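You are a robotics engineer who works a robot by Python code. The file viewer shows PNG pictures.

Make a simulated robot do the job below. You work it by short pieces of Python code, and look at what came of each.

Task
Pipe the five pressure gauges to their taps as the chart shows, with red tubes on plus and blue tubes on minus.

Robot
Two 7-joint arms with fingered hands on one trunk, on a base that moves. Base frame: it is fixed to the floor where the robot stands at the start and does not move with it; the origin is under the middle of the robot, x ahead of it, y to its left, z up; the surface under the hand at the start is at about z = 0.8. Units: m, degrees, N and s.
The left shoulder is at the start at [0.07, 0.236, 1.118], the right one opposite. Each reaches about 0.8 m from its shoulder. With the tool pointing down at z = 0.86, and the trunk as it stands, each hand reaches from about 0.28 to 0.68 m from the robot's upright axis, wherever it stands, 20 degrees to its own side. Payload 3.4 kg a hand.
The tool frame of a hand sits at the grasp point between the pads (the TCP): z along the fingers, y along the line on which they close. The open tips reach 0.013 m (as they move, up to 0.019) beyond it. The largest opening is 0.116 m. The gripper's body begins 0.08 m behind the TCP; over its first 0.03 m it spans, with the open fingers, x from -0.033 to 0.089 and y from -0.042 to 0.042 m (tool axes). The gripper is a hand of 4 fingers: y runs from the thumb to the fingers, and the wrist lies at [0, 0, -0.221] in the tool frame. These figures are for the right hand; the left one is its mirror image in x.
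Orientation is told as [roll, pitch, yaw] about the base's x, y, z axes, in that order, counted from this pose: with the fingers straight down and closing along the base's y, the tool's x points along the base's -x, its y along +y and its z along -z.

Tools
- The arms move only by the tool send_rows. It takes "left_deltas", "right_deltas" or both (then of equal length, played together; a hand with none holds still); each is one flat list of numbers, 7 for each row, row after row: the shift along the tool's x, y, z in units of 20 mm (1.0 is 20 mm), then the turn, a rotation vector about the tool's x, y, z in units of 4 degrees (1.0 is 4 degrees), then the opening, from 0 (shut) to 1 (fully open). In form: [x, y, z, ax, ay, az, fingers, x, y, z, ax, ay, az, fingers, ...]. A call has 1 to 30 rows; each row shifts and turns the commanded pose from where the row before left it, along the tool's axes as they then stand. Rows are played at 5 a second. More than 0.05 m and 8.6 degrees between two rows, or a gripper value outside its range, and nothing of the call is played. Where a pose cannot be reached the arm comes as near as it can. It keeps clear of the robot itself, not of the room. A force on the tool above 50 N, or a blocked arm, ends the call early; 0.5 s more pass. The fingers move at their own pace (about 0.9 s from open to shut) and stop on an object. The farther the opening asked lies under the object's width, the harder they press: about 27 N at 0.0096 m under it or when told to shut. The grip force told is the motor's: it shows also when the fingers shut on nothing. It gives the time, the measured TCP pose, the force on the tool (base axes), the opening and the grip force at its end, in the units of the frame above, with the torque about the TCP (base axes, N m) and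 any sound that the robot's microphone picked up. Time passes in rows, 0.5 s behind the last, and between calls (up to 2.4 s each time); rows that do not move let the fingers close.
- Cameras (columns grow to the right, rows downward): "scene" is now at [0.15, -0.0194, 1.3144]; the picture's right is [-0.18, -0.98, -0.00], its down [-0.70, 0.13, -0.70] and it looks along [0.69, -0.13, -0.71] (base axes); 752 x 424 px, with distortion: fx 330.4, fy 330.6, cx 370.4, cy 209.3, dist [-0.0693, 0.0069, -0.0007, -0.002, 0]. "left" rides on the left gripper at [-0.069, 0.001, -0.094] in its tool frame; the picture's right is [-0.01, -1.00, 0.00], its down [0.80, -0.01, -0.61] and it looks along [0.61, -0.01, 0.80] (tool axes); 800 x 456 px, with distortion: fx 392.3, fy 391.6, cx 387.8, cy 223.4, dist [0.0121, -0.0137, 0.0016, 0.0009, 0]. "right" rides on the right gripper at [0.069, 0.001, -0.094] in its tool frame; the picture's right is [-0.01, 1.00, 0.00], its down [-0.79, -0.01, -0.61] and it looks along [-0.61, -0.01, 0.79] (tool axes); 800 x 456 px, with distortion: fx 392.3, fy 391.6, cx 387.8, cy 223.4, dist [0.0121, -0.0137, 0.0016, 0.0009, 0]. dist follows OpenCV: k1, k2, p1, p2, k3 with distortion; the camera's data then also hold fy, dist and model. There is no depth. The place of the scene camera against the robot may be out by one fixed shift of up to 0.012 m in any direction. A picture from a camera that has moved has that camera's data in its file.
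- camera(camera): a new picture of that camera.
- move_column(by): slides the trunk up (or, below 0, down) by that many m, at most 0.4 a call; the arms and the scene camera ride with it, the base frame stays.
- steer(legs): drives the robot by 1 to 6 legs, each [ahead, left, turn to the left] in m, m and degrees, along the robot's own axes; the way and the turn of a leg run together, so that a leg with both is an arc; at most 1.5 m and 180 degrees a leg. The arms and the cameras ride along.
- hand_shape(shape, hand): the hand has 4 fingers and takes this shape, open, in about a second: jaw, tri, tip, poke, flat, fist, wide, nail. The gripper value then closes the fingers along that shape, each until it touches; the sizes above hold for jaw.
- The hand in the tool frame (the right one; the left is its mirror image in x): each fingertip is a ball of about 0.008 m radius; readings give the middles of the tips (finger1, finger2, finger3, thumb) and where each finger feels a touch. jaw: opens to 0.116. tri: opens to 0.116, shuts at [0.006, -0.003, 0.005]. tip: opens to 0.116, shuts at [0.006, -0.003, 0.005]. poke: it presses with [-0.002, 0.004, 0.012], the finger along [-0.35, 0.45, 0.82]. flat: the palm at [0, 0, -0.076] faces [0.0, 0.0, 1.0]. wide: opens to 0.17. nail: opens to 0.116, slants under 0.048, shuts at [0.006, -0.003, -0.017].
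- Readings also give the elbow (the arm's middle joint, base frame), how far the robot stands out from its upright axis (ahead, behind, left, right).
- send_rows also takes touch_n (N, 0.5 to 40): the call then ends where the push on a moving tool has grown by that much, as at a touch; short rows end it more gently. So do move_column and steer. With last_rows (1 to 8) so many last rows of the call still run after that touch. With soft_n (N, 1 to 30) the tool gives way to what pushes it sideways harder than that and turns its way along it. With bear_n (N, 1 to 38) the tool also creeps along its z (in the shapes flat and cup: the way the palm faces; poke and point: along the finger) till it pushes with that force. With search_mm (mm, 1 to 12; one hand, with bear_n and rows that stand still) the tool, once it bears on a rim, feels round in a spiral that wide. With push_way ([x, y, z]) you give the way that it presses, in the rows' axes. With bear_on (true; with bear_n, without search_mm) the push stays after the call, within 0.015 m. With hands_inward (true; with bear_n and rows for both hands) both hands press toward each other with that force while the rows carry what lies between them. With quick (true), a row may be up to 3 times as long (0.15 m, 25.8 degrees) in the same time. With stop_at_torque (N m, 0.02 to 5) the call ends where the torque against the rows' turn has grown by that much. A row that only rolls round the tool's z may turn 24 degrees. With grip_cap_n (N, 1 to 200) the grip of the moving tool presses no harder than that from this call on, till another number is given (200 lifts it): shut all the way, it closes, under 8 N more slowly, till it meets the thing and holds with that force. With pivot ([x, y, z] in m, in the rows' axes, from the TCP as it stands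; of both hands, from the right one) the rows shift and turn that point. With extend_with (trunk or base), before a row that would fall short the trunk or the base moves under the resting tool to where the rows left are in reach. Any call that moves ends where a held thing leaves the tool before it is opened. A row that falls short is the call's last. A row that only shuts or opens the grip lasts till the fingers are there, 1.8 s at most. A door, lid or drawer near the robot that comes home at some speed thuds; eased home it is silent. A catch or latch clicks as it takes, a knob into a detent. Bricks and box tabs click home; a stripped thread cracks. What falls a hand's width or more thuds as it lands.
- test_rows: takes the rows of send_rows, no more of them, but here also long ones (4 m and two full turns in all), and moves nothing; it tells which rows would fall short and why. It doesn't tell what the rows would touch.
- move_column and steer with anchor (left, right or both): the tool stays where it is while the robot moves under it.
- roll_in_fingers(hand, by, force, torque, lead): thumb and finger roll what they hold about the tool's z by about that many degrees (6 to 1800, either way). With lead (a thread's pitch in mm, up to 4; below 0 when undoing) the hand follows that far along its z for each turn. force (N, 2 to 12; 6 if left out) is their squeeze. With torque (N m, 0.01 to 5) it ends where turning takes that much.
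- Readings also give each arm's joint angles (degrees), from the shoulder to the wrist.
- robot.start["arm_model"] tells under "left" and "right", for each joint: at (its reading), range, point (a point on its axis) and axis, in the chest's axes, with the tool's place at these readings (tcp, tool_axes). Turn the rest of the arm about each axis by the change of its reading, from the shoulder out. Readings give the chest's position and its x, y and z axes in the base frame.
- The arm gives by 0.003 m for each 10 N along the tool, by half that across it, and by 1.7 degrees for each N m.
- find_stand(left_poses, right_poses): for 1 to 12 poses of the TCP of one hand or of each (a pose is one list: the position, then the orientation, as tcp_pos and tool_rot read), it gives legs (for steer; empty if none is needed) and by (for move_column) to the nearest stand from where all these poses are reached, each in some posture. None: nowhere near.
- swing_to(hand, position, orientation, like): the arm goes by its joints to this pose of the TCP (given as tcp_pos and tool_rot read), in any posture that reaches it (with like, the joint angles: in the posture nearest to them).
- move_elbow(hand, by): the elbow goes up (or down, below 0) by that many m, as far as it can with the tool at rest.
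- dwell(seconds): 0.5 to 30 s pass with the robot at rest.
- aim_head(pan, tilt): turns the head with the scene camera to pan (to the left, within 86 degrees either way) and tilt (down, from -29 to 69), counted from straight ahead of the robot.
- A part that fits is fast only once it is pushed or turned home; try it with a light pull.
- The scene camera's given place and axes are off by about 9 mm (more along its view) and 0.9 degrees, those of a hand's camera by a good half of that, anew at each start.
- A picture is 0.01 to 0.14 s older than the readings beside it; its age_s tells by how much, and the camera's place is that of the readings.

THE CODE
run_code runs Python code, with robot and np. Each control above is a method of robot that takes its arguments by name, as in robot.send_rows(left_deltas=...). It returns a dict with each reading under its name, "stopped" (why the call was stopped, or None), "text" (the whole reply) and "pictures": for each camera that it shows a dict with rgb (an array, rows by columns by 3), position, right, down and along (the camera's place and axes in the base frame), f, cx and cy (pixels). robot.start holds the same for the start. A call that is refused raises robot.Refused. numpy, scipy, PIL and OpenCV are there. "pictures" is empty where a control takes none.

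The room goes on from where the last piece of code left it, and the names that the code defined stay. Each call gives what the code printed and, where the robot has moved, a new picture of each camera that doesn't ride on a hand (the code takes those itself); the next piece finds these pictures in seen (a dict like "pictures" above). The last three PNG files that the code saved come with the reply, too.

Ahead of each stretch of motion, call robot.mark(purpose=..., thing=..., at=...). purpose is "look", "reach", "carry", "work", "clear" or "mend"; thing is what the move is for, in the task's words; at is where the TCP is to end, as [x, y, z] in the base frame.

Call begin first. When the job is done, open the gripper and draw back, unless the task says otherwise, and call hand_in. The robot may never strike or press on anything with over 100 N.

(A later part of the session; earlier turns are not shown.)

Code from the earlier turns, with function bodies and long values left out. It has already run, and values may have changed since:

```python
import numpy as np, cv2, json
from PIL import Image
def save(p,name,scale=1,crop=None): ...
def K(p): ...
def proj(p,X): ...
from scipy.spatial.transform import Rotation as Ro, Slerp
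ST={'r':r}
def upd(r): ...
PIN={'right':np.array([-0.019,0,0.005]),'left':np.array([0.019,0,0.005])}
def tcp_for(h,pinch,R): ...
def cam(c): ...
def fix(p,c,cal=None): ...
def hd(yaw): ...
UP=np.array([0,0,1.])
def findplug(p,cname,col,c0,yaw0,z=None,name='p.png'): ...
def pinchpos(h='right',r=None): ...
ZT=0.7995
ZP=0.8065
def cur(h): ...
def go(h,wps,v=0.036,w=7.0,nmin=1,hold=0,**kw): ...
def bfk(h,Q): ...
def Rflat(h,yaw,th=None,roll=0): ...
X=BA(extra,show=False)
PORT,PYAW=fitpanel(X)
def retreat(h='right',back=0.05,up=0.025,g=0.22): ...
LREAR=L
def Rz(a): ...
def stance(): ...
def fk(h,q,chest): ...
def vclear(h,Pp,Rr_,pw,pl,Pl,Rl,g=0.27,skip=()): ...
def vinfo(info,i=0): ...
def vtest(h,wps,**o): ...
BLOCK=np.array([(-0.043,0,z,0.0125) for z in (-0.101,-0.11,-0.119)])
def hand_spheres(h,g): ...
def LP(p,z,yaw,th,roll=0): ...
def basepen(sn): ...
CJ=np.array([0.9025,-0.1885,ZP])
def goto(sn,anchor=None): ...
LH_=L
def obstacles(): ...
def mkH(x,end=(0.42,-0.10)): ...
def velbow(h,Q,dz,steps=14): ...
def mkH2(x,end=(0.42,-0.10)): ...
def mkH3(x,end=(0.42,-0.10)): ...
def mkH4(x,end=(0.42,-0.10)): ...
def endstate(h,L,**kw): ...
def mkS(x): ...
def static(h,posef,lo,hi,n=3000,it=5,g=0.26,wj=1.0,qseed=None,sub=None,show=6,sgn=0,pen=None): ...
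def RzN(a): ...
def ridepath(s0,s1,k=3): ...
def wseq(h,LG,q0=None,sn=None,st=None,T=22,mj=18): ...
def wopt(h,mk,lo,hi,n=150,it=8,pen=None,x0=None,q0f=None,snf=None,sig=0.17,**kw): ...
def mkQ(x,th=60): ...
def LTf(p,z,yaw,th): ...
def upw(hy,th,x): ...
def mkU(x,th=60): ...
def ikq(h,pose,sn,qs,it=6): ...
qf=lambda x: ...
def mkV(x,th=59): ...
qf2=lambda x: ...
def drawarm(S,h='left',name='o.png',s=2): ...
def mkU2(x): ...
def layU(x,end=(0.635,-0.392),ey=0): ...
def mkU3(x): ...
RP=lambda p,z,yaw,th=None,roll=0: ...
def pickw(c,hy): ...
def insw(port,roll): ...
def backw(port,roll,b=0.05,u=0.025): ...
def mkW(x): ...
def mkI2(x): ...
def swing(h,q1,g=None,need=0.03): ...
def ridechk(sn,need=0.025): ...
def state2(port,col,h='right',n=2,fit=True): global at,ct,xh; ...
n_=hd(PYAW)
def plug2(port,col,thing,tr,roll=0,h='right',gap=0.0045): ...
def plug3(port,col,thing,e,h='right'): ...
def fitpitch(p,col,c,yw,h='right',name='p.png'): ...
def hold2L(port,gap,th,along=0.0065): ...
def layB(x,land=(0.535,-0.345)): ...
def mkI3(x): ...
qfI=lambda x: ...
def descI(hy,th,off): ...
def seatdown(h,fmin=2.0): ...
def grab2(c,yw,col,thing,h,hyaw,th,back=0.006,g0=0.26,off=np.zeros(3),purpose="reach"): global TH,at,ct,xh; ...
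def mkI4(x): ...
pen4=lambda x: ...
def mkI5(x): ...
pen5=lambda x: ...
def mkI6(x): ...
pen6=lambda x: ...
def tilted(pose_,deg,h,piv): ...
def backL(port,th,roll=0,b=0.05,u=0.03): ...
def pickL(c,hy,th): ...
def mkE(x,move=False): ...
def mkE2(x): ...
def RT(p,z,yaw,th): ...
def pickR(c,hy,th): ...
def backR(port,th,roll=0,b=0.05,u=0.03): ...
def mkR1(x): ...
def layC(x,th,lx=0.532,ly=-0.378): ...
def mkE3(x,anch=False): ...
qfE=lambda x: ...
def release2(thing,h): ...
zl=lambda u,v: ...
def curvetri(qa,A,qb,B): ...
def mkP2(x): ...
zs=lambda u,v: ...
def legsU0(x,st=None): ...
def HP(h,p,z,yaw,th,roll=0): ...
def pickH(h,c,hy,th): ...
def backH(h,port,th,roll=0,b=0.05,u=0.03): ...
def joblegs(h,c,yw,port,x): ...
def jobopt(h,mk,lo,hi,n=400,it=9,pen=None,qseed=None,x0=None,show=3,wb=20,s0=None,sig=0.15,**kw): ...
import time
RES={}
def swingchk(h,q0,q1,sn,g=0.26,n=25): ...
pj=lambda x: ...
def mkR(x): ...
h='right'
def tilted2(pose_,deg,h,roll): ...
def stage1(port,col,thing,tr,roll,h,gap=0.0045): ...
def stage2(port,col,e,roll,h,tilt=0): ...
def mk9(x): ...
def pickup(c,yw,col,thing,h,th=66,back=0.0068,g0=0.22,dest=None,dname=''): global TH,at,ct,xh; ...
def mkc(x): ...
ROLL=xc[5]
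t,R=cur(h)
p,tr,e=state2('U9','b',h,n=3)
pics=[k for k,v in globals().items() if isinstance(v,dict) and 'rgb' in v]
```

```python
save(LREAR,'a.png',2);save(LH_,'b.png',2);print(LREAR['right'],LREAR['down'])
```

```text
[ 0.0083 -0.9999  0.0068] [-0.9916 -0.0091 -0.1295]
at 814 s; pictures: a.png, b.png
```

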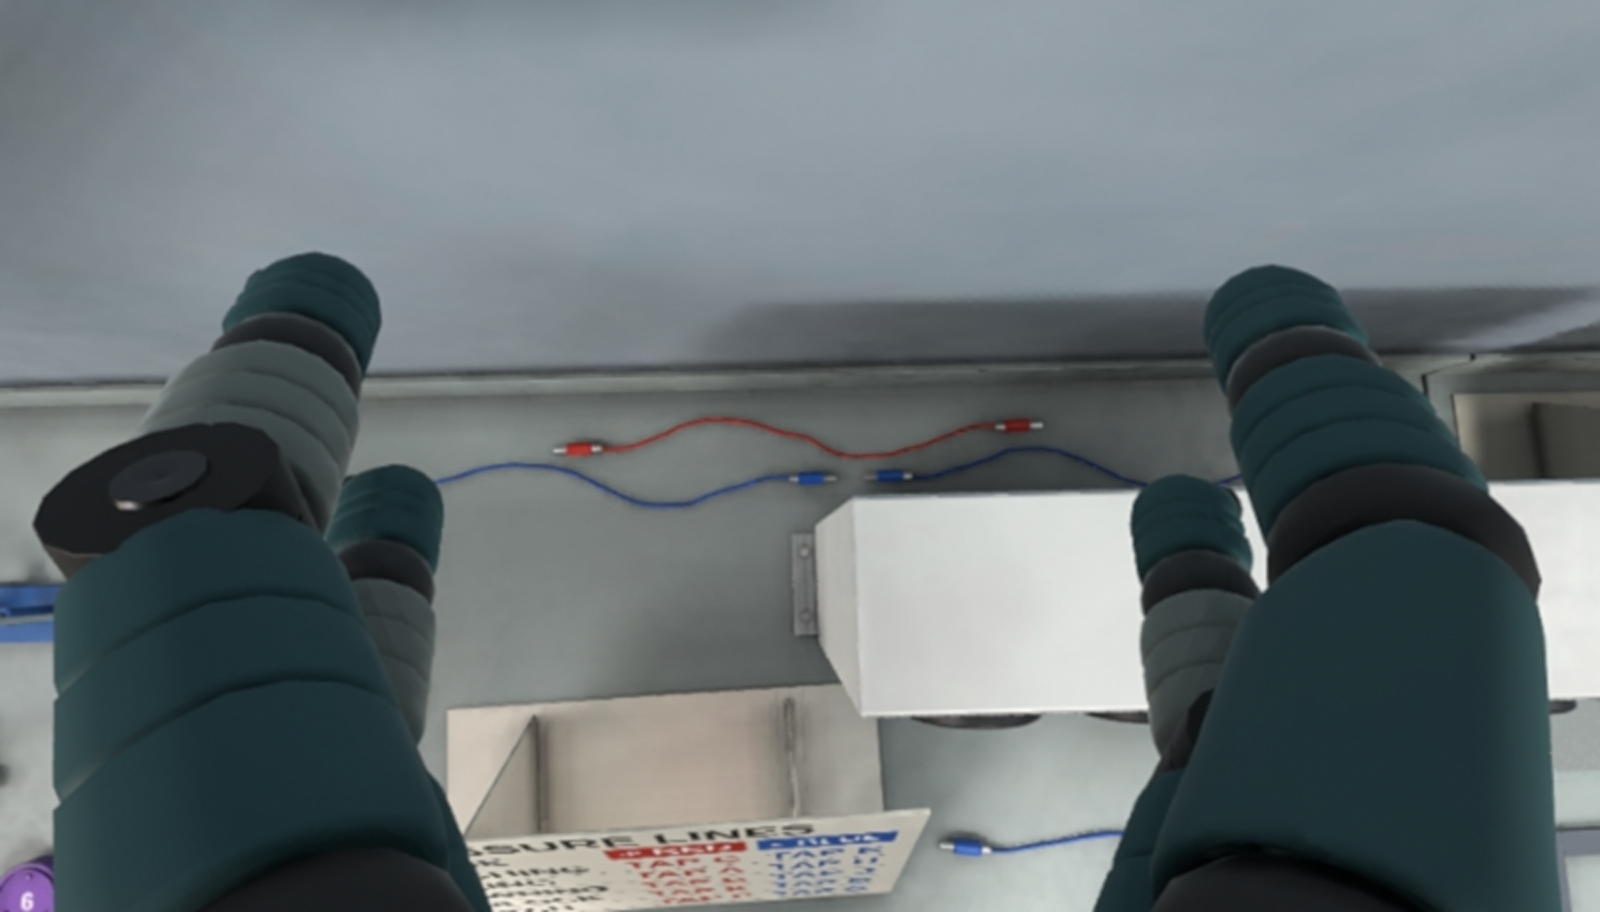

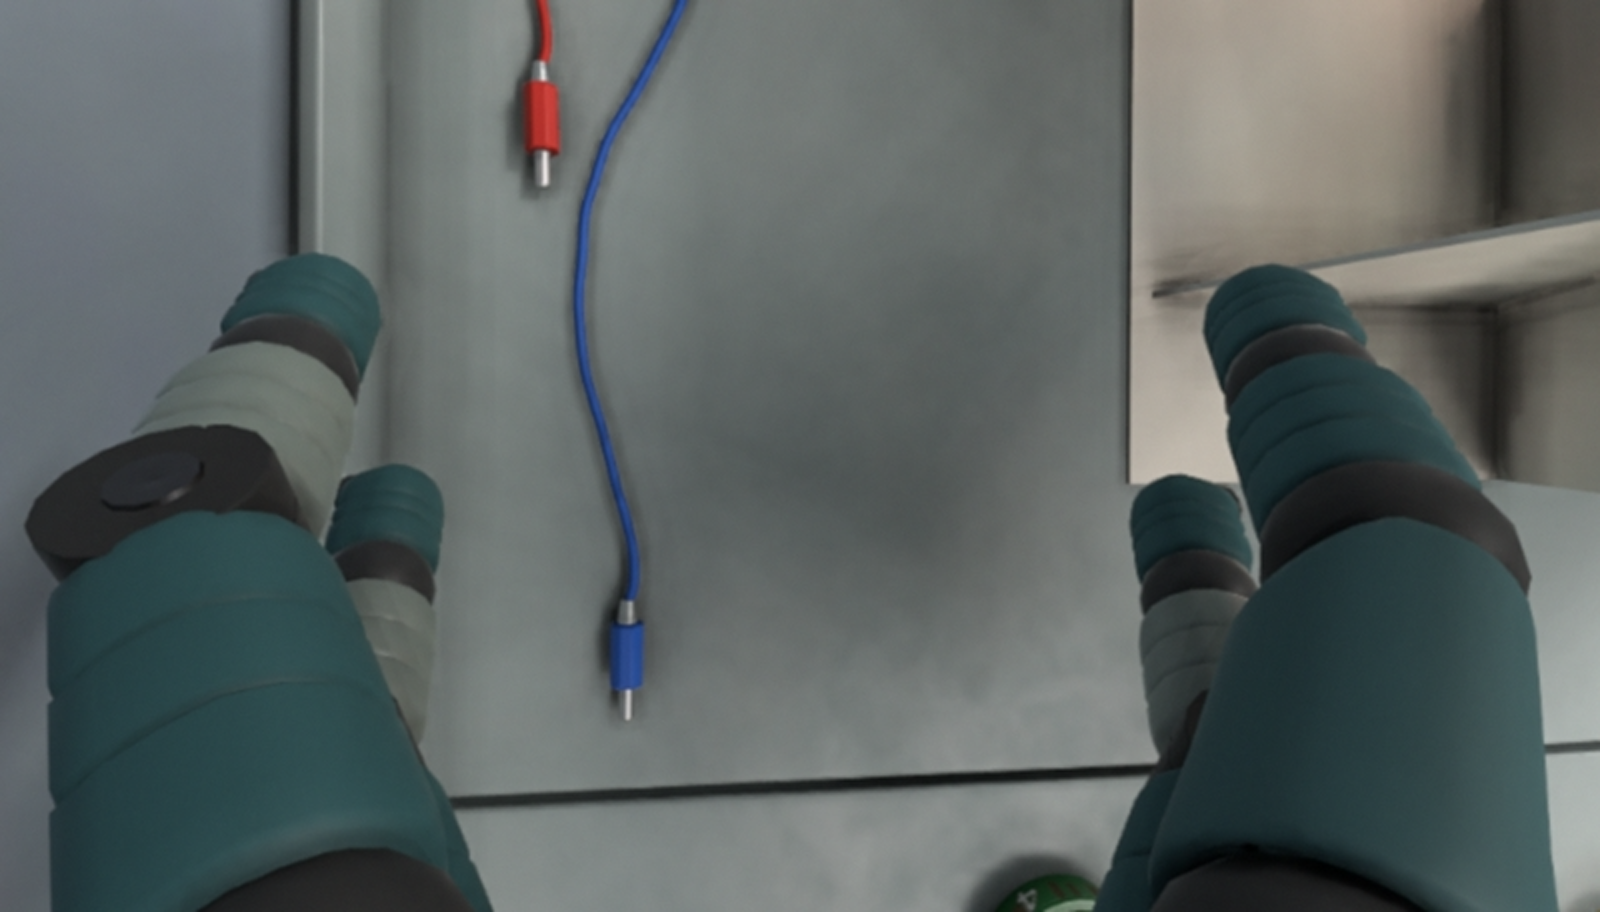

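```python
Lf=hd(PYAW+90)
def gposeJ(off,hy,th,c=None,al=0.002,dz=0.0015):
    c=CJ if c is None else c
    return LP(c[:2]+off*n_[:2]+al*Lf[:2],ZP+dz,hy,th)
def LHg(p,z,yaw,th,roll=0): return LP(np.array(p)-0.07*hd(yaw)[:2],z,yaw,th,roll)
def route1(x):
    sn=x[:4];hy,th,off=x[4:7];g=gposeJ(off,hy,th);pin=g[0]+g[1]@PIN['left']
    w1=LP(pin[:2]+Lf[:2]*0.045+n_[:2]*x[7],pin[2]+0.012,hy,th)
    w2=LP(x[8:10],x[10],x[11],x[12],x[13])
    w3=LHg(x[14:16],1.56,x[16],x[17],x[18])
    return g,[('rows',[w1],{'g':0.5,'want':0.012}),('rows',[w2],{'g':0.5,'want':0.02}),('to',[sn[0],sn[1],1.425,sn[3]],{'g':0}),('rows',[w3],{'g':0})]
lo=[0.18,-0.32,1.12,-50,-96,58,0.016,-0.008,0.82,-0.08,0.95,-130,30,-30,0.76,-0.06,-130,30,-30]
hi=[0.34,0.05,1.36,-10,-86,66,0.022,0.004,0.92,0.1,1.2,-40,100,30,0.92,0.1,-30,110,30]
t0=time.time()
RES['J',0]=jobopt('left',route1,lo,hi,n=300,it=10,wb=0,qseed=[40,50,-60,40,138,-61,-20],mj=15);print(time.time()-t0)
RES['J',1]=jobopt('left',route1,lo,hi,n=300,it=10,wb=0,qseed=[66,52,-119,45,13,59,145],mj=15)
```

```text
left score -46.9 x [0.26, -0.002, 1.254, -41.783, -88.854, 58.287, 0.021, 0.001, 0.909, -0.012, 1.179, -77.559, 35.039, -4.126, 0.807, 0.046, -76.484, 71.634, 7.228] q0 [46, 40, -69, 39, 151, -43, -13]
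  marg 11 err 0.0000 spd 11 len 1 [42, 50, -67, 50, 152, -42, -12] {'panel': 0.007, 'wall': 0.021, 'chart': -0.003, 'upstand': 0.012}
  marg 12 err 0.0000 spd 14 len 10 [87, 83, -65, 90, 109, -82, 64] {'panel': 0.008, 'wall': 0.021, 'chart': 0.019, 'upstand': 0.012}
  marg 32 err 0.0000 spd 0 len 5 [87, 83, -65, 90, 109, -82, 64] {'wall': 0.029}
  marg 25 err 0.0000 spd 6 len 7 [106, 117, -53, 106, 138, -78, 57] {}
55.14469766616821
left score -26.8 x [0.232, -0.014, 1.221, -45.775, -86.71, 59.229, 0.021, -0.0, 0.859, 0.1, 0.966, -76.941, 94.546, 2.29, 0.813, 0.059, -108.677, 65.667, 28.861] q0 [65, 51, -113, 47, 18, 41, 152]
  marg 20 err 0.0000 spd 8 len 1 [67, 60, -113, 55, 16, 41, 149] {'panel': 0.007, 'wall': 0.022, 'chart': 0.015, 'upstand': 0.013}
  marg 24 err 0.0000 spd 8 len 8 [50, 97, -115, 75, 50, 85, 117] {'panel': 0.005, 'wall': 0.025, 'chart': 0.03, 'upstand': 0.016}
  marg 29 err 0.0000 spd 0 len 6 [50, 97, -115, 75, 50, 85, 117] {}
  marg 14 err 0.0000 spd 8 len 10 [32, 131, -41, 66, 12, 100, 157] {}
at 814 s; pictures: none, as the robot has not moved
```

```python
def hangride(p,s0,s1,k=8):
    l=Rz(-s0[3])[:2,:2]@(np.array(p)-s0[:2]);out=[]
    for f in np.linspace(0,1,k):
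        s=np.array(s0)+(np.array(s1)-s0)*f;out.append(s[:2]+Rz(s[3])[:2,:2]@l)
    return np.array(out)
def panelgap(P_):
    l=(np.atleast_2d(P_)-PORT['A'][:2])@np.stack([n_[:2],Lf[:2]],1)
    return np.linalg.norm(np.maximum(np.maximum([-0.012,-0.55]-l,l-[0.127,0.053]),0),axis=1).min()
def route2(x):
    g,L=route1(x);sn2=np.array([x[19],x[20],1.425,x[21]]);z2=x[22]
    P1=x[23:25];ya,ta,yb,tb,ye=x[25:30];ce=x[30:32];ztop=1.29+(1.425-z2)
    mid=hangride(x[14:16],np.array([x[0],x[1],0,x[3]]),sn2*[1,1,0,1])[-1]
    via=[LHg((0.60,-0.22),1.55,(x[16]+sn2[3]-x[3]+ya)/2,(x[17]+ta)/2,x[18]/2)] if mid[0]>0.6 else []
    L=L+[('to',sn2,{'g':0}),('rows',via+[LHg(P1,max(ztop,1.3),ya,ta)],{'g':0}),('to',[sn2[0],sn2[1],z2,sn2[3]],{'g':0})]
    L+=[('rows',[LHg(P1,1.25,ya,ta),LHg(P1+[-0.085,-0.005],1.16,ya,ta),LHg((0.39,P1[1]+0.06),1.06,(ya+yb)/2,(ta+tb)/2),LHg((0.385,P1[1]+0.15),0.96,yb,tb)],{'g':0}),
        ('rows',[LP(ce+0.012*hd(ye)[:2],0.86,ye,x[5]),LP(ce,ZP+0.0015,ye,x[5])],{'g':0}),('rows',[LP(ce-0.03*hd(ye)[:2],0.92,ye,x[5])],{'g':0.3})]
    return g,L
def pen2(x):
    P_=hangride(x[14:16],np.array([x[0],x[1],0,x[3]]),np.array([x[19],x[20],0,x[21]]))
    if P_[-1,0]>0.6: P_=np.vstack([P_,np.linspace(P_[-1],[0.6,-0.22],5)])
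    return max(0,0.06-panelgap(P_))*500+max(0,1.29+(1.425-x[22])-1.58)*200+10*(np.hypot(x[19]-x[0],x[20]-x[1])+0.004*abs(x[21]-x[3]))
lo2=lo+[-0.08,-0.5,-50,1.13,0.50,-0.67,-120,35,-125,35,-130,0.40,-0.40]
hi2=hi+[0.2,-0.05,0,1.425,0.54,-0.61,-50,90,-70,90,-85,0.46,-0.35]
t0=time.time()
for k in (0,1):
    x0=np.r_[RES['J',k][0],0.05,-0.3,-30,1.2,0.52,-0.64,-85,60,-100,60,-110,0.43,-0.37]
    RES['J2',k]=jobopt('left',route2,lo2,hi2,n=250,it=12,wb=0,qseed=RES['J',k][1],x0=x0,mj=15,pen=pen2,sig=0.2,T=14);print(time.time()-t0)
```

```text
left score -46.5 x [0.273, -0.067, 1.282, -37.806, -90.182, 58.0, 0.021, -0.0, 0.918, -0.061, 1.194, -69.786, 31.489, -0.796, 0.803, 0.038, -79.487, 70.901, 19.376, 0.051, -0.209, -26.981, 1.2, 0.523, -0.642, -94.876, 59.655, -114.29, 69.726, -107.316, 0.443, -0.376] q0 [42, 37, -64, 31, 148, -51, -20]
  marg 14 err 0.0000 spd 12 len 1 [37, 47, -62, 43, 149, -50, -18] {'panel': 0.008, 'wall': 0.02, 'chart': -0.001, 'upstand': 0.011}
  marg 16 err 0.0000 spd 17 len 10 [83, 80, -62, 95, 100, -81, 74] {'panel': 0.008, 'wall': 0.021, 'chart': 0.026, 'upstand': 0.015}
  marg 33 err 0.0000 spd 0 len 4 [83, 80, -62, 95, 100, -81, 74] {'wall': 0.026}
  marg 21 err 0.0000 spd 7 len 8 [105, 119, -53, 102, 142, -82, 39] {}
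  marg 21 err 0.0000 spd 0 len 10 [105, 119, -53, 102, 142, -82, 39] {}
  marg 21 err 0.0000 spd 12 len 17 [101, 8, -63, 58, 101, -62, 73] {}
  marg 31 err 0.0000 spd 0 len 7 [101, 8, -63, 58, 101, -62, 73] {}
  marg 32 err 0.0000 spd 15 len 11 [50, 47, -70, 109, 116, -34, 30] {}
  marg 34 err 0.0000 spd 9 len 4 [41, 48, -77, 99, 109, -27, 23] {'chart': 0.026}
  marg 27 err 0.0000 spd 6 len 3 [52, 61, -74, 116, 108, -33, 38] {'chart': 0.028}
132.37949395179749
left score -56.9 x [0.244, 0.002, 1.244, -46.429, -88.115, 58.89, 0.021, 0.0, 0.88, 0.1, 0.95, -73.349, 96.468, 16.504, 0.765, 0.029, -111.297, 87.472, 30.0, -0.023, -0.46, -24.566, 1.158, 0.54, -0.628, -90.068, 88.021, -96.284, 64.237, -94.245, 0.456, -0.353] q0 [64, 47, -117, 42, 25, 43, 148]
  marg 24 err 0.0000 spd 9 len 1 [65, 56, -117, 51, 23, 42, 145] {'panel': 0.008, 'wall': 0.021, 'chart': 0.031, 'upstand': 0.012}
  marg 25 err 0.0000 spd 9 len 7 [40, 88, -113, 69, 60, 89, 97] {'panel': 0.008, 'wall': 0.024, 'upstand': 0.015}
  marg 25 err 0.0000 spd 0 len 6 [40, 88, -113, 69, 60, 89, 97] {}
  marg 14 err 0.0000 spd 7 len 12 [40, 131, -50, 83, 28, 100, 151] {}
  marg 14 err 0.0000 spd 0 len 21 [40, 131, -50, 83, 28, 100, 151] {}
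  marg 4 err 0.0000 spd 7 len 11 [-18, 140, 14, 93, 53, 51, 167] {}
  marg 4 err 0.0000 spd 0 len 8 [-18, 140, 14, 93, 53, 51, 167] {}
  marg 8 err 0.0000 spd 9 len 11 [-7, 129, -31, 130, 32, 44, 128] {}
  marg 14 err 0.0000 spd 14 len 4 [-51, 112, -4, 101, 22, 44, 125] {}
  marg 18 err 0.0000 spd 17 len 3 [-17, 126, -33, 110, 27, 54, 130] {}
246.97866582870483
at 814 s; pictures: none, as the robot has not moved
```

```python
def route1b(x):
    g,L=route1(x);L[0]=('rows',[g,L[0][1][0]],{'g':0.5,'want':0.022,'skip':('panel','upstand')});L[1][2]['skip']=('upstand',);L[1][2]['want']=0.022;return g,L
loB=list(lo);hiB=list(hi);loB[3]=-68;loB[4]=-91;hiB[4]=-88;loB[5]=56;hiB[5]=60;loB[6]=0.0195;hiB[6]=0.021;hiB[1]=0.15;hiB[2]=1.4;loB[7]=-0.002;hiB[7]=0.002
x0=np.clip(RES['J2',0][0][:19],loB,hiB)
RES['J',2]=jobopt('left',route1b,loB,hiB,n=300,it=12,wb=0,qseed=RES['J2',0][1],x0=x0,mj=10,sig=0.22,T=14)
x=RES['J',2][0];print(fk('left',RES['J',2][1],x[:4])[2][[1,3,5]].round(3),basepen(x[:4]))
```

```text
left score -32.8 x [0.273, -0.048, 1.258, -37.585, -89.062, 56.0, 0.021, -0.001, 0.914, -0.027, 1.175, -51.986, 37.712, -8.227, 0.813, 0.053, -72.965, 69.077, 30.0] q0 [49, 43, -78, 45, 154, -42, -13]
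  marg 8 err 0.0000 spd 12 len 1 [45, 52, -76, 54, 155, -41, -13] {'wall': 0.021, 'chart': 0.009}
  marg 10 err 0.0000 spd 14 len 10 [94, 89, -75, 103, 101, -70, 93] {'panel': 0.007, 'wall': 0.022}
  marg 40 err 0.0000 spd 0 len 5 [94, 89, -75, 103, 101, -70, 93] {'wall': 0.03}
  marg 25 err 0.0000 spd 6 len 8 [120, 118, -58, 112, 128, -80, 43] {}
[[ 0.47   0.099  1.258]
 [ 0.706  0.128  1.118]
 [ 0.92  -0.009  0.95 ]] 0.00019644391081161117
at 814 s; pictures: none, as the robot has not moved
```

```python
def cl(h,q,sn,g=0.26):
    x,R,pl,_=bfk(h,np.array([q],float));sn=np.array(sn,float);D=Rz(sn[3]);C=vclear(h,x@D.T+sn[:3],D@R,pl@D.T+sn[:3],pl,x,R,g);return {k:round(float(v.min()),3) for k,v in C.items() if v.min()<0.06},(pl@D.T+sn[:3])[0,3].round(3)
print(cl('left',[66,49,-115,52,-130,83,46],(0.27,-0.234,1.23,-28)),cl('left',[86,29,-129,101,-148,94,51],(0.296,0.006,1.172,-27)))
lo3=list(lo2);hi3=list(hi2);lo3[19:22]=[-0.3,-0.65,-65];hi3[19:22]=[0.1,0.0,0];lo3[3]=-55;lo3[25]=-135;lo3[27]=-140;lo3[29]=-140
x0=RES['J2',1][0].copy();x0[19:23]=[-0.15,-0.35,-42,1.2];x0[25:30]=[-110,75,-115,65,-115]
RES['J3',1]=jobopt('left',route2,lo3,hi3,n=300,it=14,wb=0,qseed=RES['J2',1][1],x0=x0,mj=18,pen=pen2,sig=0.22,T=14)
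```

```text
({'panel': 0.015, 'table': 0.037, 'wall': 0.013, 'chart': 0.008, 'upstand': 0.005}, array([0.686, 0.028, 1.138])) ({'panel': 0.021, 'table': 0.04, 'chart': 0.016, 'gus': 0.012}, array([0.736, 0.175, 1.137]))
left score -47.6 x [0.242, 0.012, 1.244, -44.77, -87.688, 58.732, 0.02, 0.002, 0.911, 0.096, 0.951, -78.604, 73.845, 29.671, 0.774, 0.082, -96.895, 104.715, 22.923, -0.046, -0.416, -43.213, 1.323, 0.536, -0.614, -89.01, 89.071, -93.92, 74.909, -99.923, 0.449, -0.35] q0 [61, 43, -108, 38, 14, 42, 153]
  marg 18 err 0.0000 spd 11 len 1 [62, 52, -108, 48, 13, 41, 151] {'panel': 0.006, 'wall': 0.021, 'chart': 0.019, 'upstand': 0.012}
  marg 24 err 0.0000 spd 12 len 7 [49, 100, -102, 85, 41, 54, 95] {'panel': 0.008, 'wall': 0.023, 'upstand': 0.014}
  marg 44 err 0.0000 spd 0 len 6 [49, 100, -102, 85, 41, 54, 95] {}
  marg 13 err 0.0000 spd 5 len 12 [52, 133, -65, 89, 37, 97, 153] {}
  marg 13 err 0.0000 spd 0 len 17 [52, 133, -65, 89, 37, 97, 153] {}
  marg 13 err 0.0000 spd 7 len 9 [25, 106, -37, 113, 30, 35, 154] {}
  marg 17 err 0.0000 spd 0 len 3 [25, 106, -37, 113, 30, 35, 154] {}
  marg 15 err 0.0000 spd 12 len 11 [12, 96, -83, 107, 38, 54, 98] {}
  marg 38 err 0.0000 spd 11 len 4 [14, 72, -80, 68, 13, 52, 117] {'chart': 0.028}
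  marg 50 err 0.0000 spd 9 len 3 [14, 96, -79, 91, 16, 52, 119] {'chart': 0.032}
at 814 s; pictures: none, as the robot has not moved
```

```python
def route3(x):
    g,L=route2(x);L[0]=('rows',[g,L[0][1][0]],{'g':0.5,'want':0.028,'skip':('panel','upstand','wall')});L[1][2].update(skip=('upstand',),want=0.024);L[2][2]['want']=0.035;L[3][2]['want']=0.035;return g,L
lo3[4]=-91;hi3[4]=-88.5;lo3[5]=59;hi3[5]=62;lo3[6]=0.0195;hi3[6]=0.0205;lo3[7]=-0.002;hi3[7]=0.002;hi3[9]=0.12;lo3[10]=0.93;hi3[17]=120;hi3[18]=45;hi3[1]=0.1;lo3[14]=0.74
x0=np.clip(RES['J3',1][0],lo3,hi3)
RES['J4',1]=jobopt('left',route3,lo3,hi3,n=300,it=14,wb=0,qseed=RES['J3',1][1],x0=x0,mj=20,pen=lambda x:pen2(x)+0.05*abs(x[13]),sig=0.14,T=14)
```

```text
left score -25.9 x [0.266, -0.077, 1.231, -36.129, -88.667, 59.352, 0.02, 0.002, 0.914, 0.113, 0.964, -71.164, 90.207, 4.445, 0.745, 0.044, -84.906, 120.0, 45.0, -0.064, -0.346, -47.246, 1.393, 0.538, -0.623, -84.353, 90.0, -101.584, 88.976, -87.787, 0.443, -0.358] q0 [71, 45, -125, 50, 25, 44, 145]
  marg 20 err 0.0000 spd 10 len 1 [73, 52, -126, 55, 23, 45, 143] {'chart': 0.03}
  marg 21 err 0.0000 spd 7 len 8 [65, 89, -123, 64, 45, 81, 124] {'panel': 0.012, 'wall': 0.021}
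  marg 23 err 0.0000 spd 0 len 6 [65, 89, -123, 64, 45, 81, 124] {}
  marg 19 err 0.0000 spd 6 len 12 [80, 126, -75, 99, 28, 94, 139] {}
  marg 20 err 0.0000 spd 0 len 16 [80, 126, -75, 99, 28, 94, 139] {}
  marg 20 err 0.0000 spd 7 len 11 [66, 90, -82, 111, 35, 21, 137] {}
  marg 32 err 0.0000 spd 0 len 1 [66, 90, -82, 111, 35, 21, 137] {}
  marg 28 err 0.0000 spd 14 len 11 [33, 65, -108, 70, 42, 76, 101] {}
  marg 36 err 0.0000 spd 15 len 6 [28, 56, -110, 56, 53, 51, 101] {}
  marg 36 err 0.0000 spd 14 len 3 [38, 83, -110, 89, 45, 42, 100] {}
at 814 s; pictures: none, as the robot has not moved
```

```python
def LG(p,z,yaw,el,roll,thg,hang=True):
    R=Ro.from_rotvec(hd(yaw-90)*np.radians(el)).as_matrix()@Rflat('left',yaw,thg,roll);p=np.array(p,float)
    if hang: p=p-0.07*np.cos(np.radians(el))*hd(yaw)[:2]
    return tcp_for('left',np.array([p[0],p[1],z]),R),R
NM='sx sy sz syaw hy th off w2x w2y w2z w2yaw w2el w2roll w3x w3y w3yaw w3el w3roll s2x s2y s2yaw z2 P1x P1y ya ea ra yb eb rb ye cex cey'.split()
def route4(x):
    v=dict(zip(NM,x));sn=x[:4];th=v['th'];g=gposeJ(v['off'],v['hy'],th);pin=g[0]+g[1]@PIN['left']
    w1=LP(pin[:2]+Lf[:2]*0.045,pin[2]+0.012,v['hy'],th);w2=LG((v['w2x'],v['w2y']),v['w2z'],v['w2yaw'],v['w2el'],v['w2roll'],th,False)
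    w3=LG((v['w3x'],v['w3y']),1.565,v['w3yaw'],v['w3el'],v['w3roll'],th);sn2=np.array([v['s2x'],v['s2y'],1.425,v['s2yaw']]);z2=v['z2'];P1=np.array([v['P1x'],v['P1y']]);ce=np.array([v['cex'],v['cey']]);ye=v['ye']
    A=np.array([v['ya'],v['ea'],v['ra']]);B=np.array([v['yb'],v['eb'],v['rb']]);ztop=1.29+(1.425-z2)
    mid=hangride((v['w3x'],v['w3y']),np.array([x[0],x[1],0,x[3]]),sn2*[1,1,0,1])[-1];W=np.array([v['w3yaw']+sn2[3]-x[3],v['w3el'],v['w3roll']])
    via=[LG((0.58,min(-0.22,mid[1]-0.05)),1.555,*(W+A)/2,th)] if mid[0]>0.6 else []
    L=[('rows',[g,w1],{'g':0.5,'want':0.02,'skip':('panel','upstand','wall')}),('rows',[w2],{'g':0.5,'want':0.02,'skip':('upstand',)}),('to',[sn[0],sn[1],1.425,sn[3]],{'g':0,'want':0.03}),('rows',[w3],{'g':0,'want':0.03}),
       ('to',sn2,{'g':0}),('rows',via+[LG(P1,max(ztop,1.3),*A,th)],{'g':0}),('to',[sn2[0],sn2[1],z2,sn2[3]],{'g':0}),
       ('rows',[LG(P1,1.26,*A,th),LG(P1+[-0.085,-0.005],1.17,*A,th),LG((0.39,P1[1]+0.06),1.07,*(A+B)/2,th),LG((0.385,P1[1]+0.15),0.97,*B,th)],{'g':0}),
       ('rows',[LP(ce+0.012*hd(ye)[:2],0.86,ye,th),LP(ce,ZP+0.0015,ye,th)],{'g':0}),('rows',[LP(ce-0.03*hd(ye)[:2],0.92,ye,th)],{'g':0.3})]
    return g,L
def pen4(x):
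    v=dict(zip(NM,x));P_=hangride((v['w3x'],v['w3y']),np.array([x[0],x[1],0,x[3]]),np.array([v['s2x'],v['s2y'],0,v['s2yaw']]))
    if P_[-1,0]>0.6: P_=np.vstack([P_,np.linspace(P_[-1],[0.58,min(-0.22,P_[-1,1]-0.05)],5)])
    return max(0,0.06-panelgap(P_))*500+max(0,1.29+(1.425-v['z2'])-1.58)*200+10*(np.hypot(v['s2x']-x[0],v['s2y']-x[1])+0.004*abs(v['s2yaw']-x[3]))+0.02*(abs(v['w2roll'])+abs(v['w3roll'])+abs(v['ra'])+abs(v['rb']))
lo4=[0.18,-0.3,1.12,-55,-91,57,0.0195,0.84,-0.06,0.93,-120,-40,-50,0.74,-0.06,-130,-45,-80,-0.25,-0.6,-60,1.13,0.50,-0.67,-130,-45,-80,-135,-35,-50,-130,0.40,-0.40]
hi4=[0.34,0.1,1.36,-10,-88.5,61,0.0205,0.92,0.12,1.2,-40,12,60,0.92,0.1,-30,8,80,0.2,-0.05,0,1.425,0.54,-0.61,-50,8,80,-70,8,50,-85,0.46,-0.35]
xA=[0.273,-0.048,1.258,-37.6,-89,57,0.0205,0.914,-0.027,1.175,-60,-20,-5,0.81,0.045,-75,5,20,0.05,-0.21,-27,1.2,0.523,-0.642,-95,0,0,-114,5,0,-107,0.443,-0.376]
xB=[0.266,-0.077,1.231,-36,-88.7,59.4,0.02,0.914,0.1,0.964,-71,10,15,0.76,0.044,-90,5,70,-0.064,-0.346,-47,1.35,0.538,-0.623,-88,5,40,-100,5,20,-90,0.443,-0.358]
t0=time.time()
RES['A']=jobopt('left',route4,lo4,hi4,n=250,it=12,wb=0,qseed=RES['J',2][1],x0=np.array(xA),mj=12,pen=pen4,sig=0.15,T=14)
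RES['B']=jobopt('left',route4,lo4,hi4,n=250,it=12,wb=0,qseed=RES['J4',1][1],x0=np.array(xB),mj=16,pen=pen4,sig=0.18,T=14);print(time.time()-t0)
```

```text
left score -41.5 x [0.273, -0.049, 1.255, -37.049, -88.981, 57.0, 0.02, 0.915, -0.008, 1.189, -63.799, -22.737, 7.242, 0.801, 0.04, -76.016, 6.075, 24.068, 0.063, -0.204, -25.563, 1.223, 0.52, -0.643, -95.429, 2.31, 0.298, -116.664, 5.144, 0.061, -109.269, 0.445, -0.378] q0 [48, 43, -77, 45, 155, -42, -14]
  marg 7 err 0.0000 spd 12 len 1 [45, 52, -76, 53, 156, -42, -14] {'chart': 0.006}
  marg 10 err 0.0000 spd 14 len 10 [97, 87, -73, 103, 97, -77, 75] {'panel': 0.006, 'wall': 0.023, 'chart': 0.035}
  marg 37 err 0.0000 spd 0 len 5 [97, 87, -73, 103, 97, -77, 75] {}
  marg 28 err 0.0000 spd 5 len 7 [118, 111, -54, 111, 124, -86, 55] {}
  marg 28 err 0.0000 spd 0 len 10 [118, 111, -54, 111, 124, -86, 55] {}
  marg 20 err 0.0000 spd 11 len 17 [103, 8, -70, 61, 106, -56, 73] {}
  marg 31 err 0.0000 spd 0 len 6 [103, 8, -70, 61, 106, -56, 73] {}
  marg 33 err 0.0000 spd 13 len 11 [63, 42, -82, 107, 112, -34, 37] {}
  marg 36 err 0.0000 spd 9 len 4 [45, 43, -84, 94, 113, -26, 18] {'chart': 0.022}
  marg 31 err 0.0000 spd 7 len 3 [58, 56, -84, 112, 110, -31, 34] {'chart': 0.025}
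left score -24.0 x [0.251, -0.147, 1.224, -37.057, -89.696, 59.477, 0.02, 0.904, 0.103, 0.955, -96.818, 0.806, 22.299, 0.759, 0.041, -110.999, 3.019, 80.0, -0.1, -0.411, -45.614, 1.345, 0.54, -0.614, -115.444, 7.858, 47.61, -105.104, -3.717, -8.124, -96.64, 0.45, -0.372] q0 [68, 53, -122, 47, 20, 53, 145]
  marg 23 err 0.0000 spd 9 len 1 [69, 59, -123, 50, 18, 56, 144] {'chart': 0.021}
  marg 22 err 0.0000 spd 6 len 7 [84, 94, -121, 54, -2, 80, 127] {'panel': 0.01, 'wall': 0.022}
  marg 25 err 0.0000 spd 0 len 6 [84, 94, -121, 54, -2, 80, 127] {}
  marg 18 err 0.0000 spd 9 len 11 [99, 126, -63, 87, -12, 88, 133] {}
  marg 20 err 0.0000 spd 0 len 16 [99, 126, -63, 87, -12, 88, 133] {}
  marg 21 err 0.0000 spd 6 len 10 [84, 87, -83, 89, -19, 47, 145] {}
  marg 26 err 0.0000 spd 0 len 2 [84, 87, -83, 89, -19, 47, 145] {}
  marg 19 err 0.0000 spd 7 len 12 [53, 95, -101, 97, -9, 47, 152] {}
  marg 22 err 0.0000 spd 16 len 4 [32, 61, -107, 49, 31, 61, 116] {}
  marg 38 err 0.0000 spd 13 len 3 [43, 88, -106, 78, 18, 54, 123] {}
237.16188645362854
at 814 s; pictures: none, as the robot has not moved
```

```python
xJ,qJ=RES['B'];vJ=dict(zip(NM,xJ));snJ=xJ[:4].copy();gJ,LJ=route4(xJ)
sc,info=wseq('left',[LJ],q0=qJ,sn=snJ);qH=info[1][4][0];print(qH.round())
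s0=stance();ql=np.array(ST['r']['left_joint angles']);swingchk('left',ql,qH,s0,g=0.5)
sc,info=wseq('left',[[('to',snJ,{'g':0.5})]],q0=qH);vinfo(info)
print([l for l in ST['r']['text'].split('\n') if 'stands' in l])
t,R=cur('right');wr=[w[:2] for w in retreat('right',0.05,0.03)]+[(t-n_*0.17+UP*0.06+Lf*0.02,R)]
sn2=np.array([vJ['s2x'],vJ['s2y'],1.425,vJ['s2yaw']])
sc,info=wseq('right',[[('rows',wr,{'skip':('panel','gauges')}),('to',snJ),('to',[*snJ[:2],1.425,snJ[3]]),('to',sn2)]]);vinfo(info)
for s in (snJ,sn2): p_,R_,pts,_=fk('right',info[0][4][0],s);print(p_.round(2),pts[3].round(2))
```

```text
[  84.   95. -121.   54.   -2.   81.  127.]
{}
  tcp [0.629 0.534 1.247] z [ 0.12  0.72 -0.69] elbow [0.3  0.41 1.4 ]
  tcp [0.6   0.516 1.181] z [-0.03  0.49 -0.87] elbow [0.3  0.41 1.4 ]
  tcp [0.571 0.488 1.135] z [-0.14  0.22 -0.97] elbow [0.3  0.41 1.4 ]
  tcp [0.552 0.456 1.108] z [-0.19 -0.07 -0.98] elbow [0.3  0.41 1.4 ]
  tcp [0.545 0.428 1.097] z [-0.16 -0.34 -0.93] elbow [0.31 0.41 1.4 ]
  tcp [0.551 0.411 1.1  ] z [-0.05 -0.55 -0.83] elbow [0.31 0.41 1.39]
  tcp [0.569 0.41  1.112] z [ 0.13 -0.69 -0.71] elbow [0.31 0.41 1.39]
  tcp [0.592 0.427 1.131] z [ 0.34 -0.73 -0.59] elbow [0.31 0.41 1.39]
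  tcp [0.614 0.463 1.155] z [ 0.56 -0.69 -0.46] elbow [0.31 0.41 1.39]
  marg 25 err 0.0000 spd 0 len 13 [84, 94, -121, 54, -2, 80, 127] {}
['stands out: [0.58, 0.263, 0.688, 0.599]']
  marg 29 err 0.0000 spd 15 len 5 [-22, 105, -53, 100, -85, -55, -86] {}
  marg 41 err 0.0000 spd 0 len 13 [-22, 105, -53, 100, -85, -55, -86] {}
  marg 41 err 0.0000 spd 0 len 6 [-22, 105, -53, 100, -85, -55, -86] {}
  marg 41 err 0.0000 spd 0 len 16 [-22, 105, -53, 100, -85, -55, -86] {}
[ 0.23 -0.8   0.89] [ 0.03 -0.61  1.26]
[-0.22 -1.05  1.09] [-0.39 -0.84  1.47]
at 814 s; pictures: none, as the robot has not moved
```

```python
release2("blue tube's plug in HATCH minus",'right')
t,R=cur('right');wr=retreat('right',0.05,0.03)+[(t-n_*0.17+UP*0.07+Lf*0.02,R,0.26)]
if vtest('right',[w[:2] for w in wr],skip=('panel','gauges')): go('right',wr,v=0.028)
robot.mark(purpose="reach",thing="blue tube behind the panel",at=[float(v) for v in LJ[1][1][0][0]])
try: ok=swing('left',qH)
except robot.Refused as ex: print('refused',ex);ok=False
print(ok, ok and ridechk(snJ))
```

```text
right t 815.7 p [0.7265, -0.6669, 1.008] rot [-0.6, 68.3, 179.6] F [0.2, 0.7, -0.1] w 0.0265 gf 0.0 q [14.4, 66.8, -49.6, 63.5, -135.9, -21.3, -59.2] stop None []
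  marg 38 err 0.0000 spd 15 len 5 [-25, 108, -52, 102, -83, -57, -86] {}
7 ['every row is in reach']
right t 817.8 p [0.5543, -0.6507, 1.0758] rot [-0.2, 68.2, 179.5] F [-0.9, -0.1, -0.6] w 0.0305 gf 0.1 q [-22.7, 107.7, -55.3, 102.7, -84.7, -57.4, -86.8] stop None []
{}
None [79.3, 94.8, -116.6, 54.3, -1.4, 80.8, 126.8]
left {'wall': 0.038, 'chart': 0.057}
right {}
True True
at 821 s; pictures: scene
```

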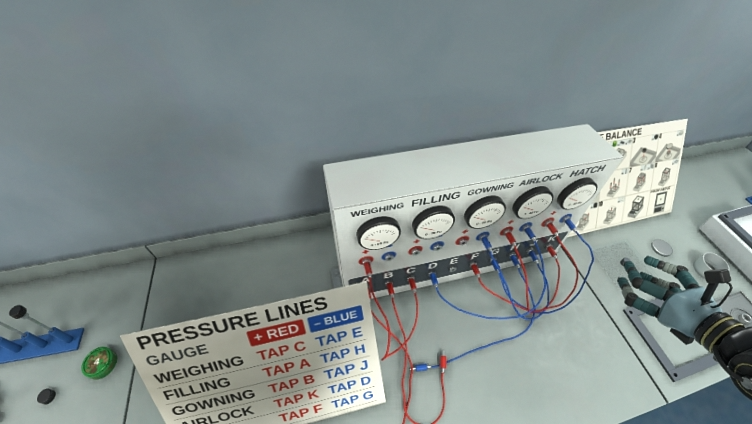

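```python
s1=snJ.copy();s1[2]=stance()[2]
goto(s1);upd(robot.aim_head(pan=42,tilt=42))
pl_=cam('left');save(pl_,'l.png',2);print(pinchpos('left'),stance())
```

```text
steer None 2.2999999999999545 []
stance [  0.252  -0.147   1.406 -36.7  ]
[0.9033 0.1045 1.1371] [  0.2526  -0.1472   1.4046 -36.7   ]
at 824 s; pictures: scene, l.png
```

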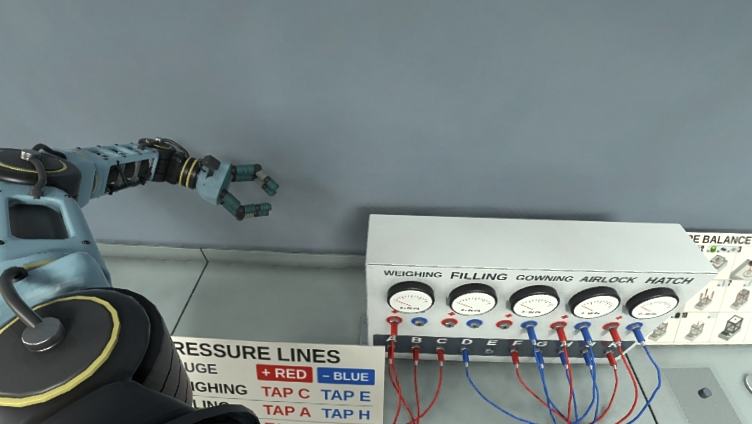

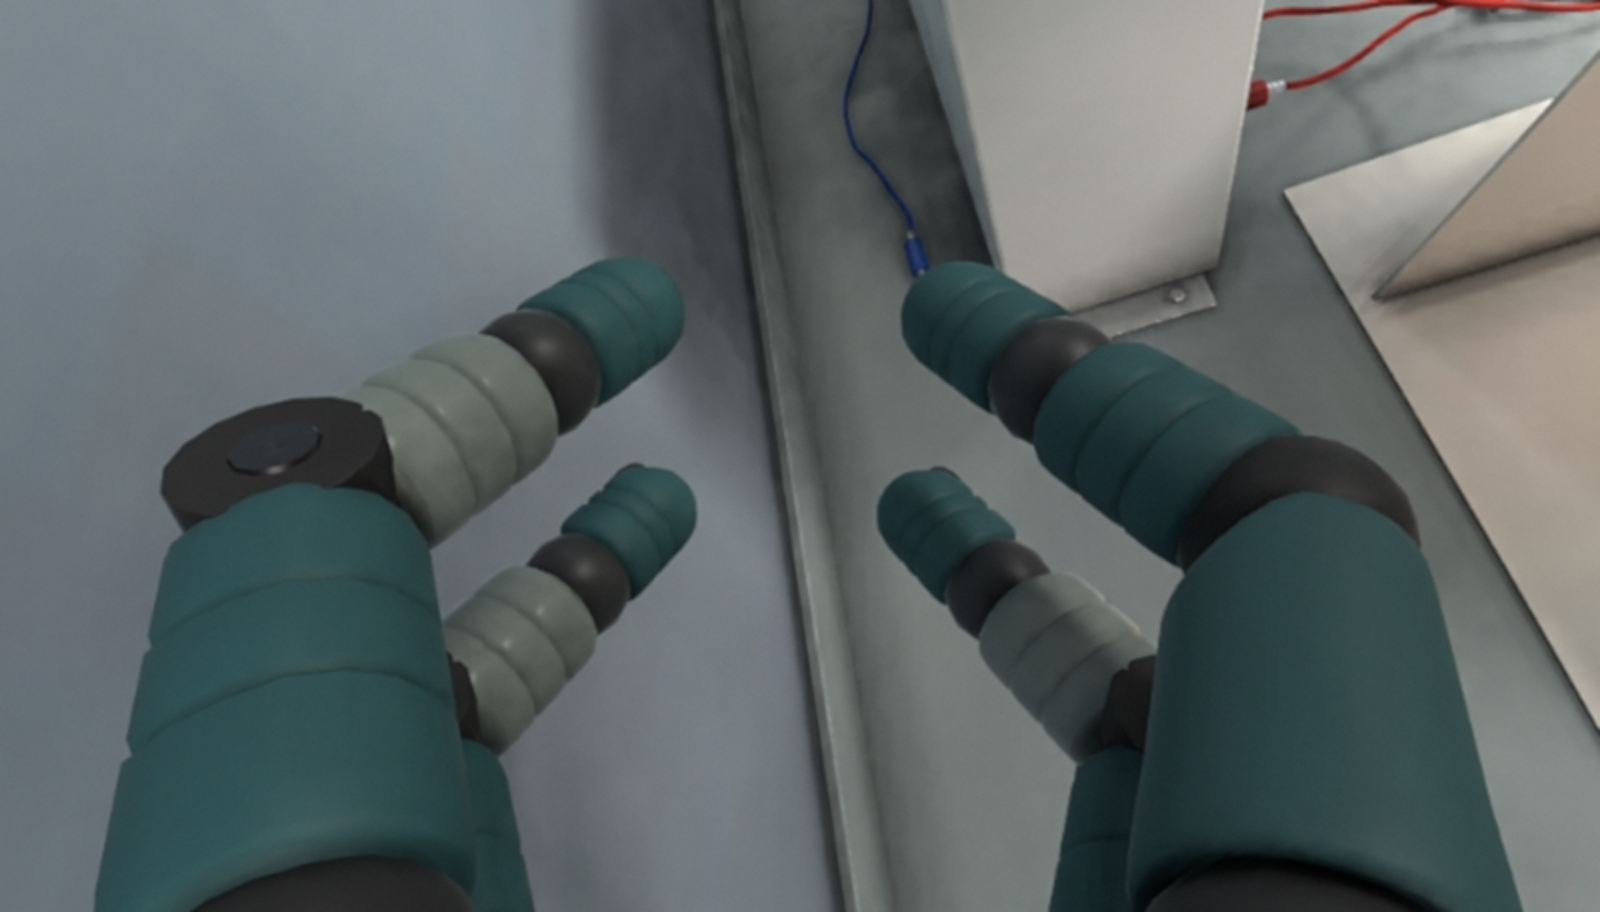

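```python
def PW(a,b,z): return PORT['A']*[1,1,0]+n_*a+Lf*b+UP*z
def overlay(p,cname,name='l.png',s=2):
    q=fix(p,cname);im=cv2.resize(p['rgb'],None,fx=s,fy=s,interpolation=cv2.INTER_CUBIC)
    segs=[(PW(.127,.053,ZT),PW(.127,-.5,ZT)),(PW(.127,.053,ZT),PW(.127,.053,1.167)),(PW(.127,.053,ZT),PW(.006,.053,ZT)),(PW(.267,-.5,ZT),PW(.267,.5,ZT)),(PW(.267,-.5,.861),PW(.267,.5,.861)),(PW(.276,-.5,.861),PW(.276,.5,.861)),(X['cBack'],X['cBR']),(X['cTR'],X['cBR']),(X['cTR'],X['cTL'])]
    for a,b in segs:
        for f in np.linspace(0,1,60):
            P_=a+(b-a)*f;d=P_-q['position']
            if d@q['along']<0.55*np.linalg.norm(d): continue
            u=(np.array(proj(q,P_)).ravel()+0.5)*s-0.5;cv2.circle(im,tuple(u.round().astype(int)),1,(255,255,0),-1)
    Image.fromarray(im).save(name)
overlay(pl_,'left');cj,yj=findplug(pl_,'left','b',CJ,92,name='p.png')
h='left'
def legsIn(c=None,hy=None):
    hy=vJ['hy'] if hy is None else hy;g=gposeJ(vJ['off'],hy,vJ['th'],c);pin=g[0]+g[1]@PIN['left']
    w0=LP(pin[:2]+Lf[:2]*0.10-n_[:2]*0.004,pin[2]+0.04,hy,vJ['th']);w1=LP(pin[:2]+Lf[:2]*0.045,pin[2]+0.015,hy,vJ['th']);return w0,w1,g
w0,w1,g=legsIn()
sc,info=wseq(h,[[('to',[*stance()[:2],snJ[2],stance()[3]]),('rows',[w0],{'g':0.5}),('rows',[w1,g],{'g':0.5})]+LJ]);vinfo(info)
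```

```text
plug [ 0.9099 -0.1926  0.8065] 93.1 fill 0.94
  marg 30 err 0.0000 spd 0 len 6 [79, 94, -116, 54, -1, 80, 126] {}
  marg 25 err 0.0000 spd 6 len 6 [71, 70, -120, 57, 9, 58, 146] {'panel': 0.018, 'wall': 0.025, 'upstand': 0.018}
  marg 25 err 0.0000 spd 5 len 2 [66, 53, -117, 47, 15, 52, 146] {'panel': 0.007, 'wall': 0.021, 'chart': 0.018, 'upstand': 0.012}
  marg 25 err 0.0000 spd 9 len 1 [67, 60, -118, 50, 14, 55, 145] {'chart': 0.018}
  marg 27 err 0.0000 spd 6 len 7 [78, 94, -115, 54, -1, 80, 127] {'panel': 0.007, 'wall': 0.022, 'chart': 0.029}
  marg 31 err 0.0000 spd 0 len 6 [78, 94, -115, 54, -1, 80, 127] {}
  marg 17 err 0.0000 spd 9 len 11 [93, 127, -62, 87, -8, 87, 130] {}
  marg 19 err 0.0000 spd 0 len 16 [93, 127, -62, 87, -8, 87, 130] {}
  marg 19 err 0.0000 spd 6 len 10 [77, 87, -76, 89, -19, 47, 145] {}
  marg 26 err 0.0000 spd 0 len 2 [77, 87, -76, 89, -19, 47, 145] {}
  marg 19 err 0.0000 spd 9 len 12 [46, 95, -95, 97, -8, 47, 152] {}
  marg 21 err 0.0000 spd 16 len 4 [28, 62, -100, 49, 26, 60, 118] {}
  marg 46 err 0.0000 spd 13 len 3 [36, 88, -99, 78, 17, 54, 124] {}
at 824 s; pictures: l.png, p.png
```

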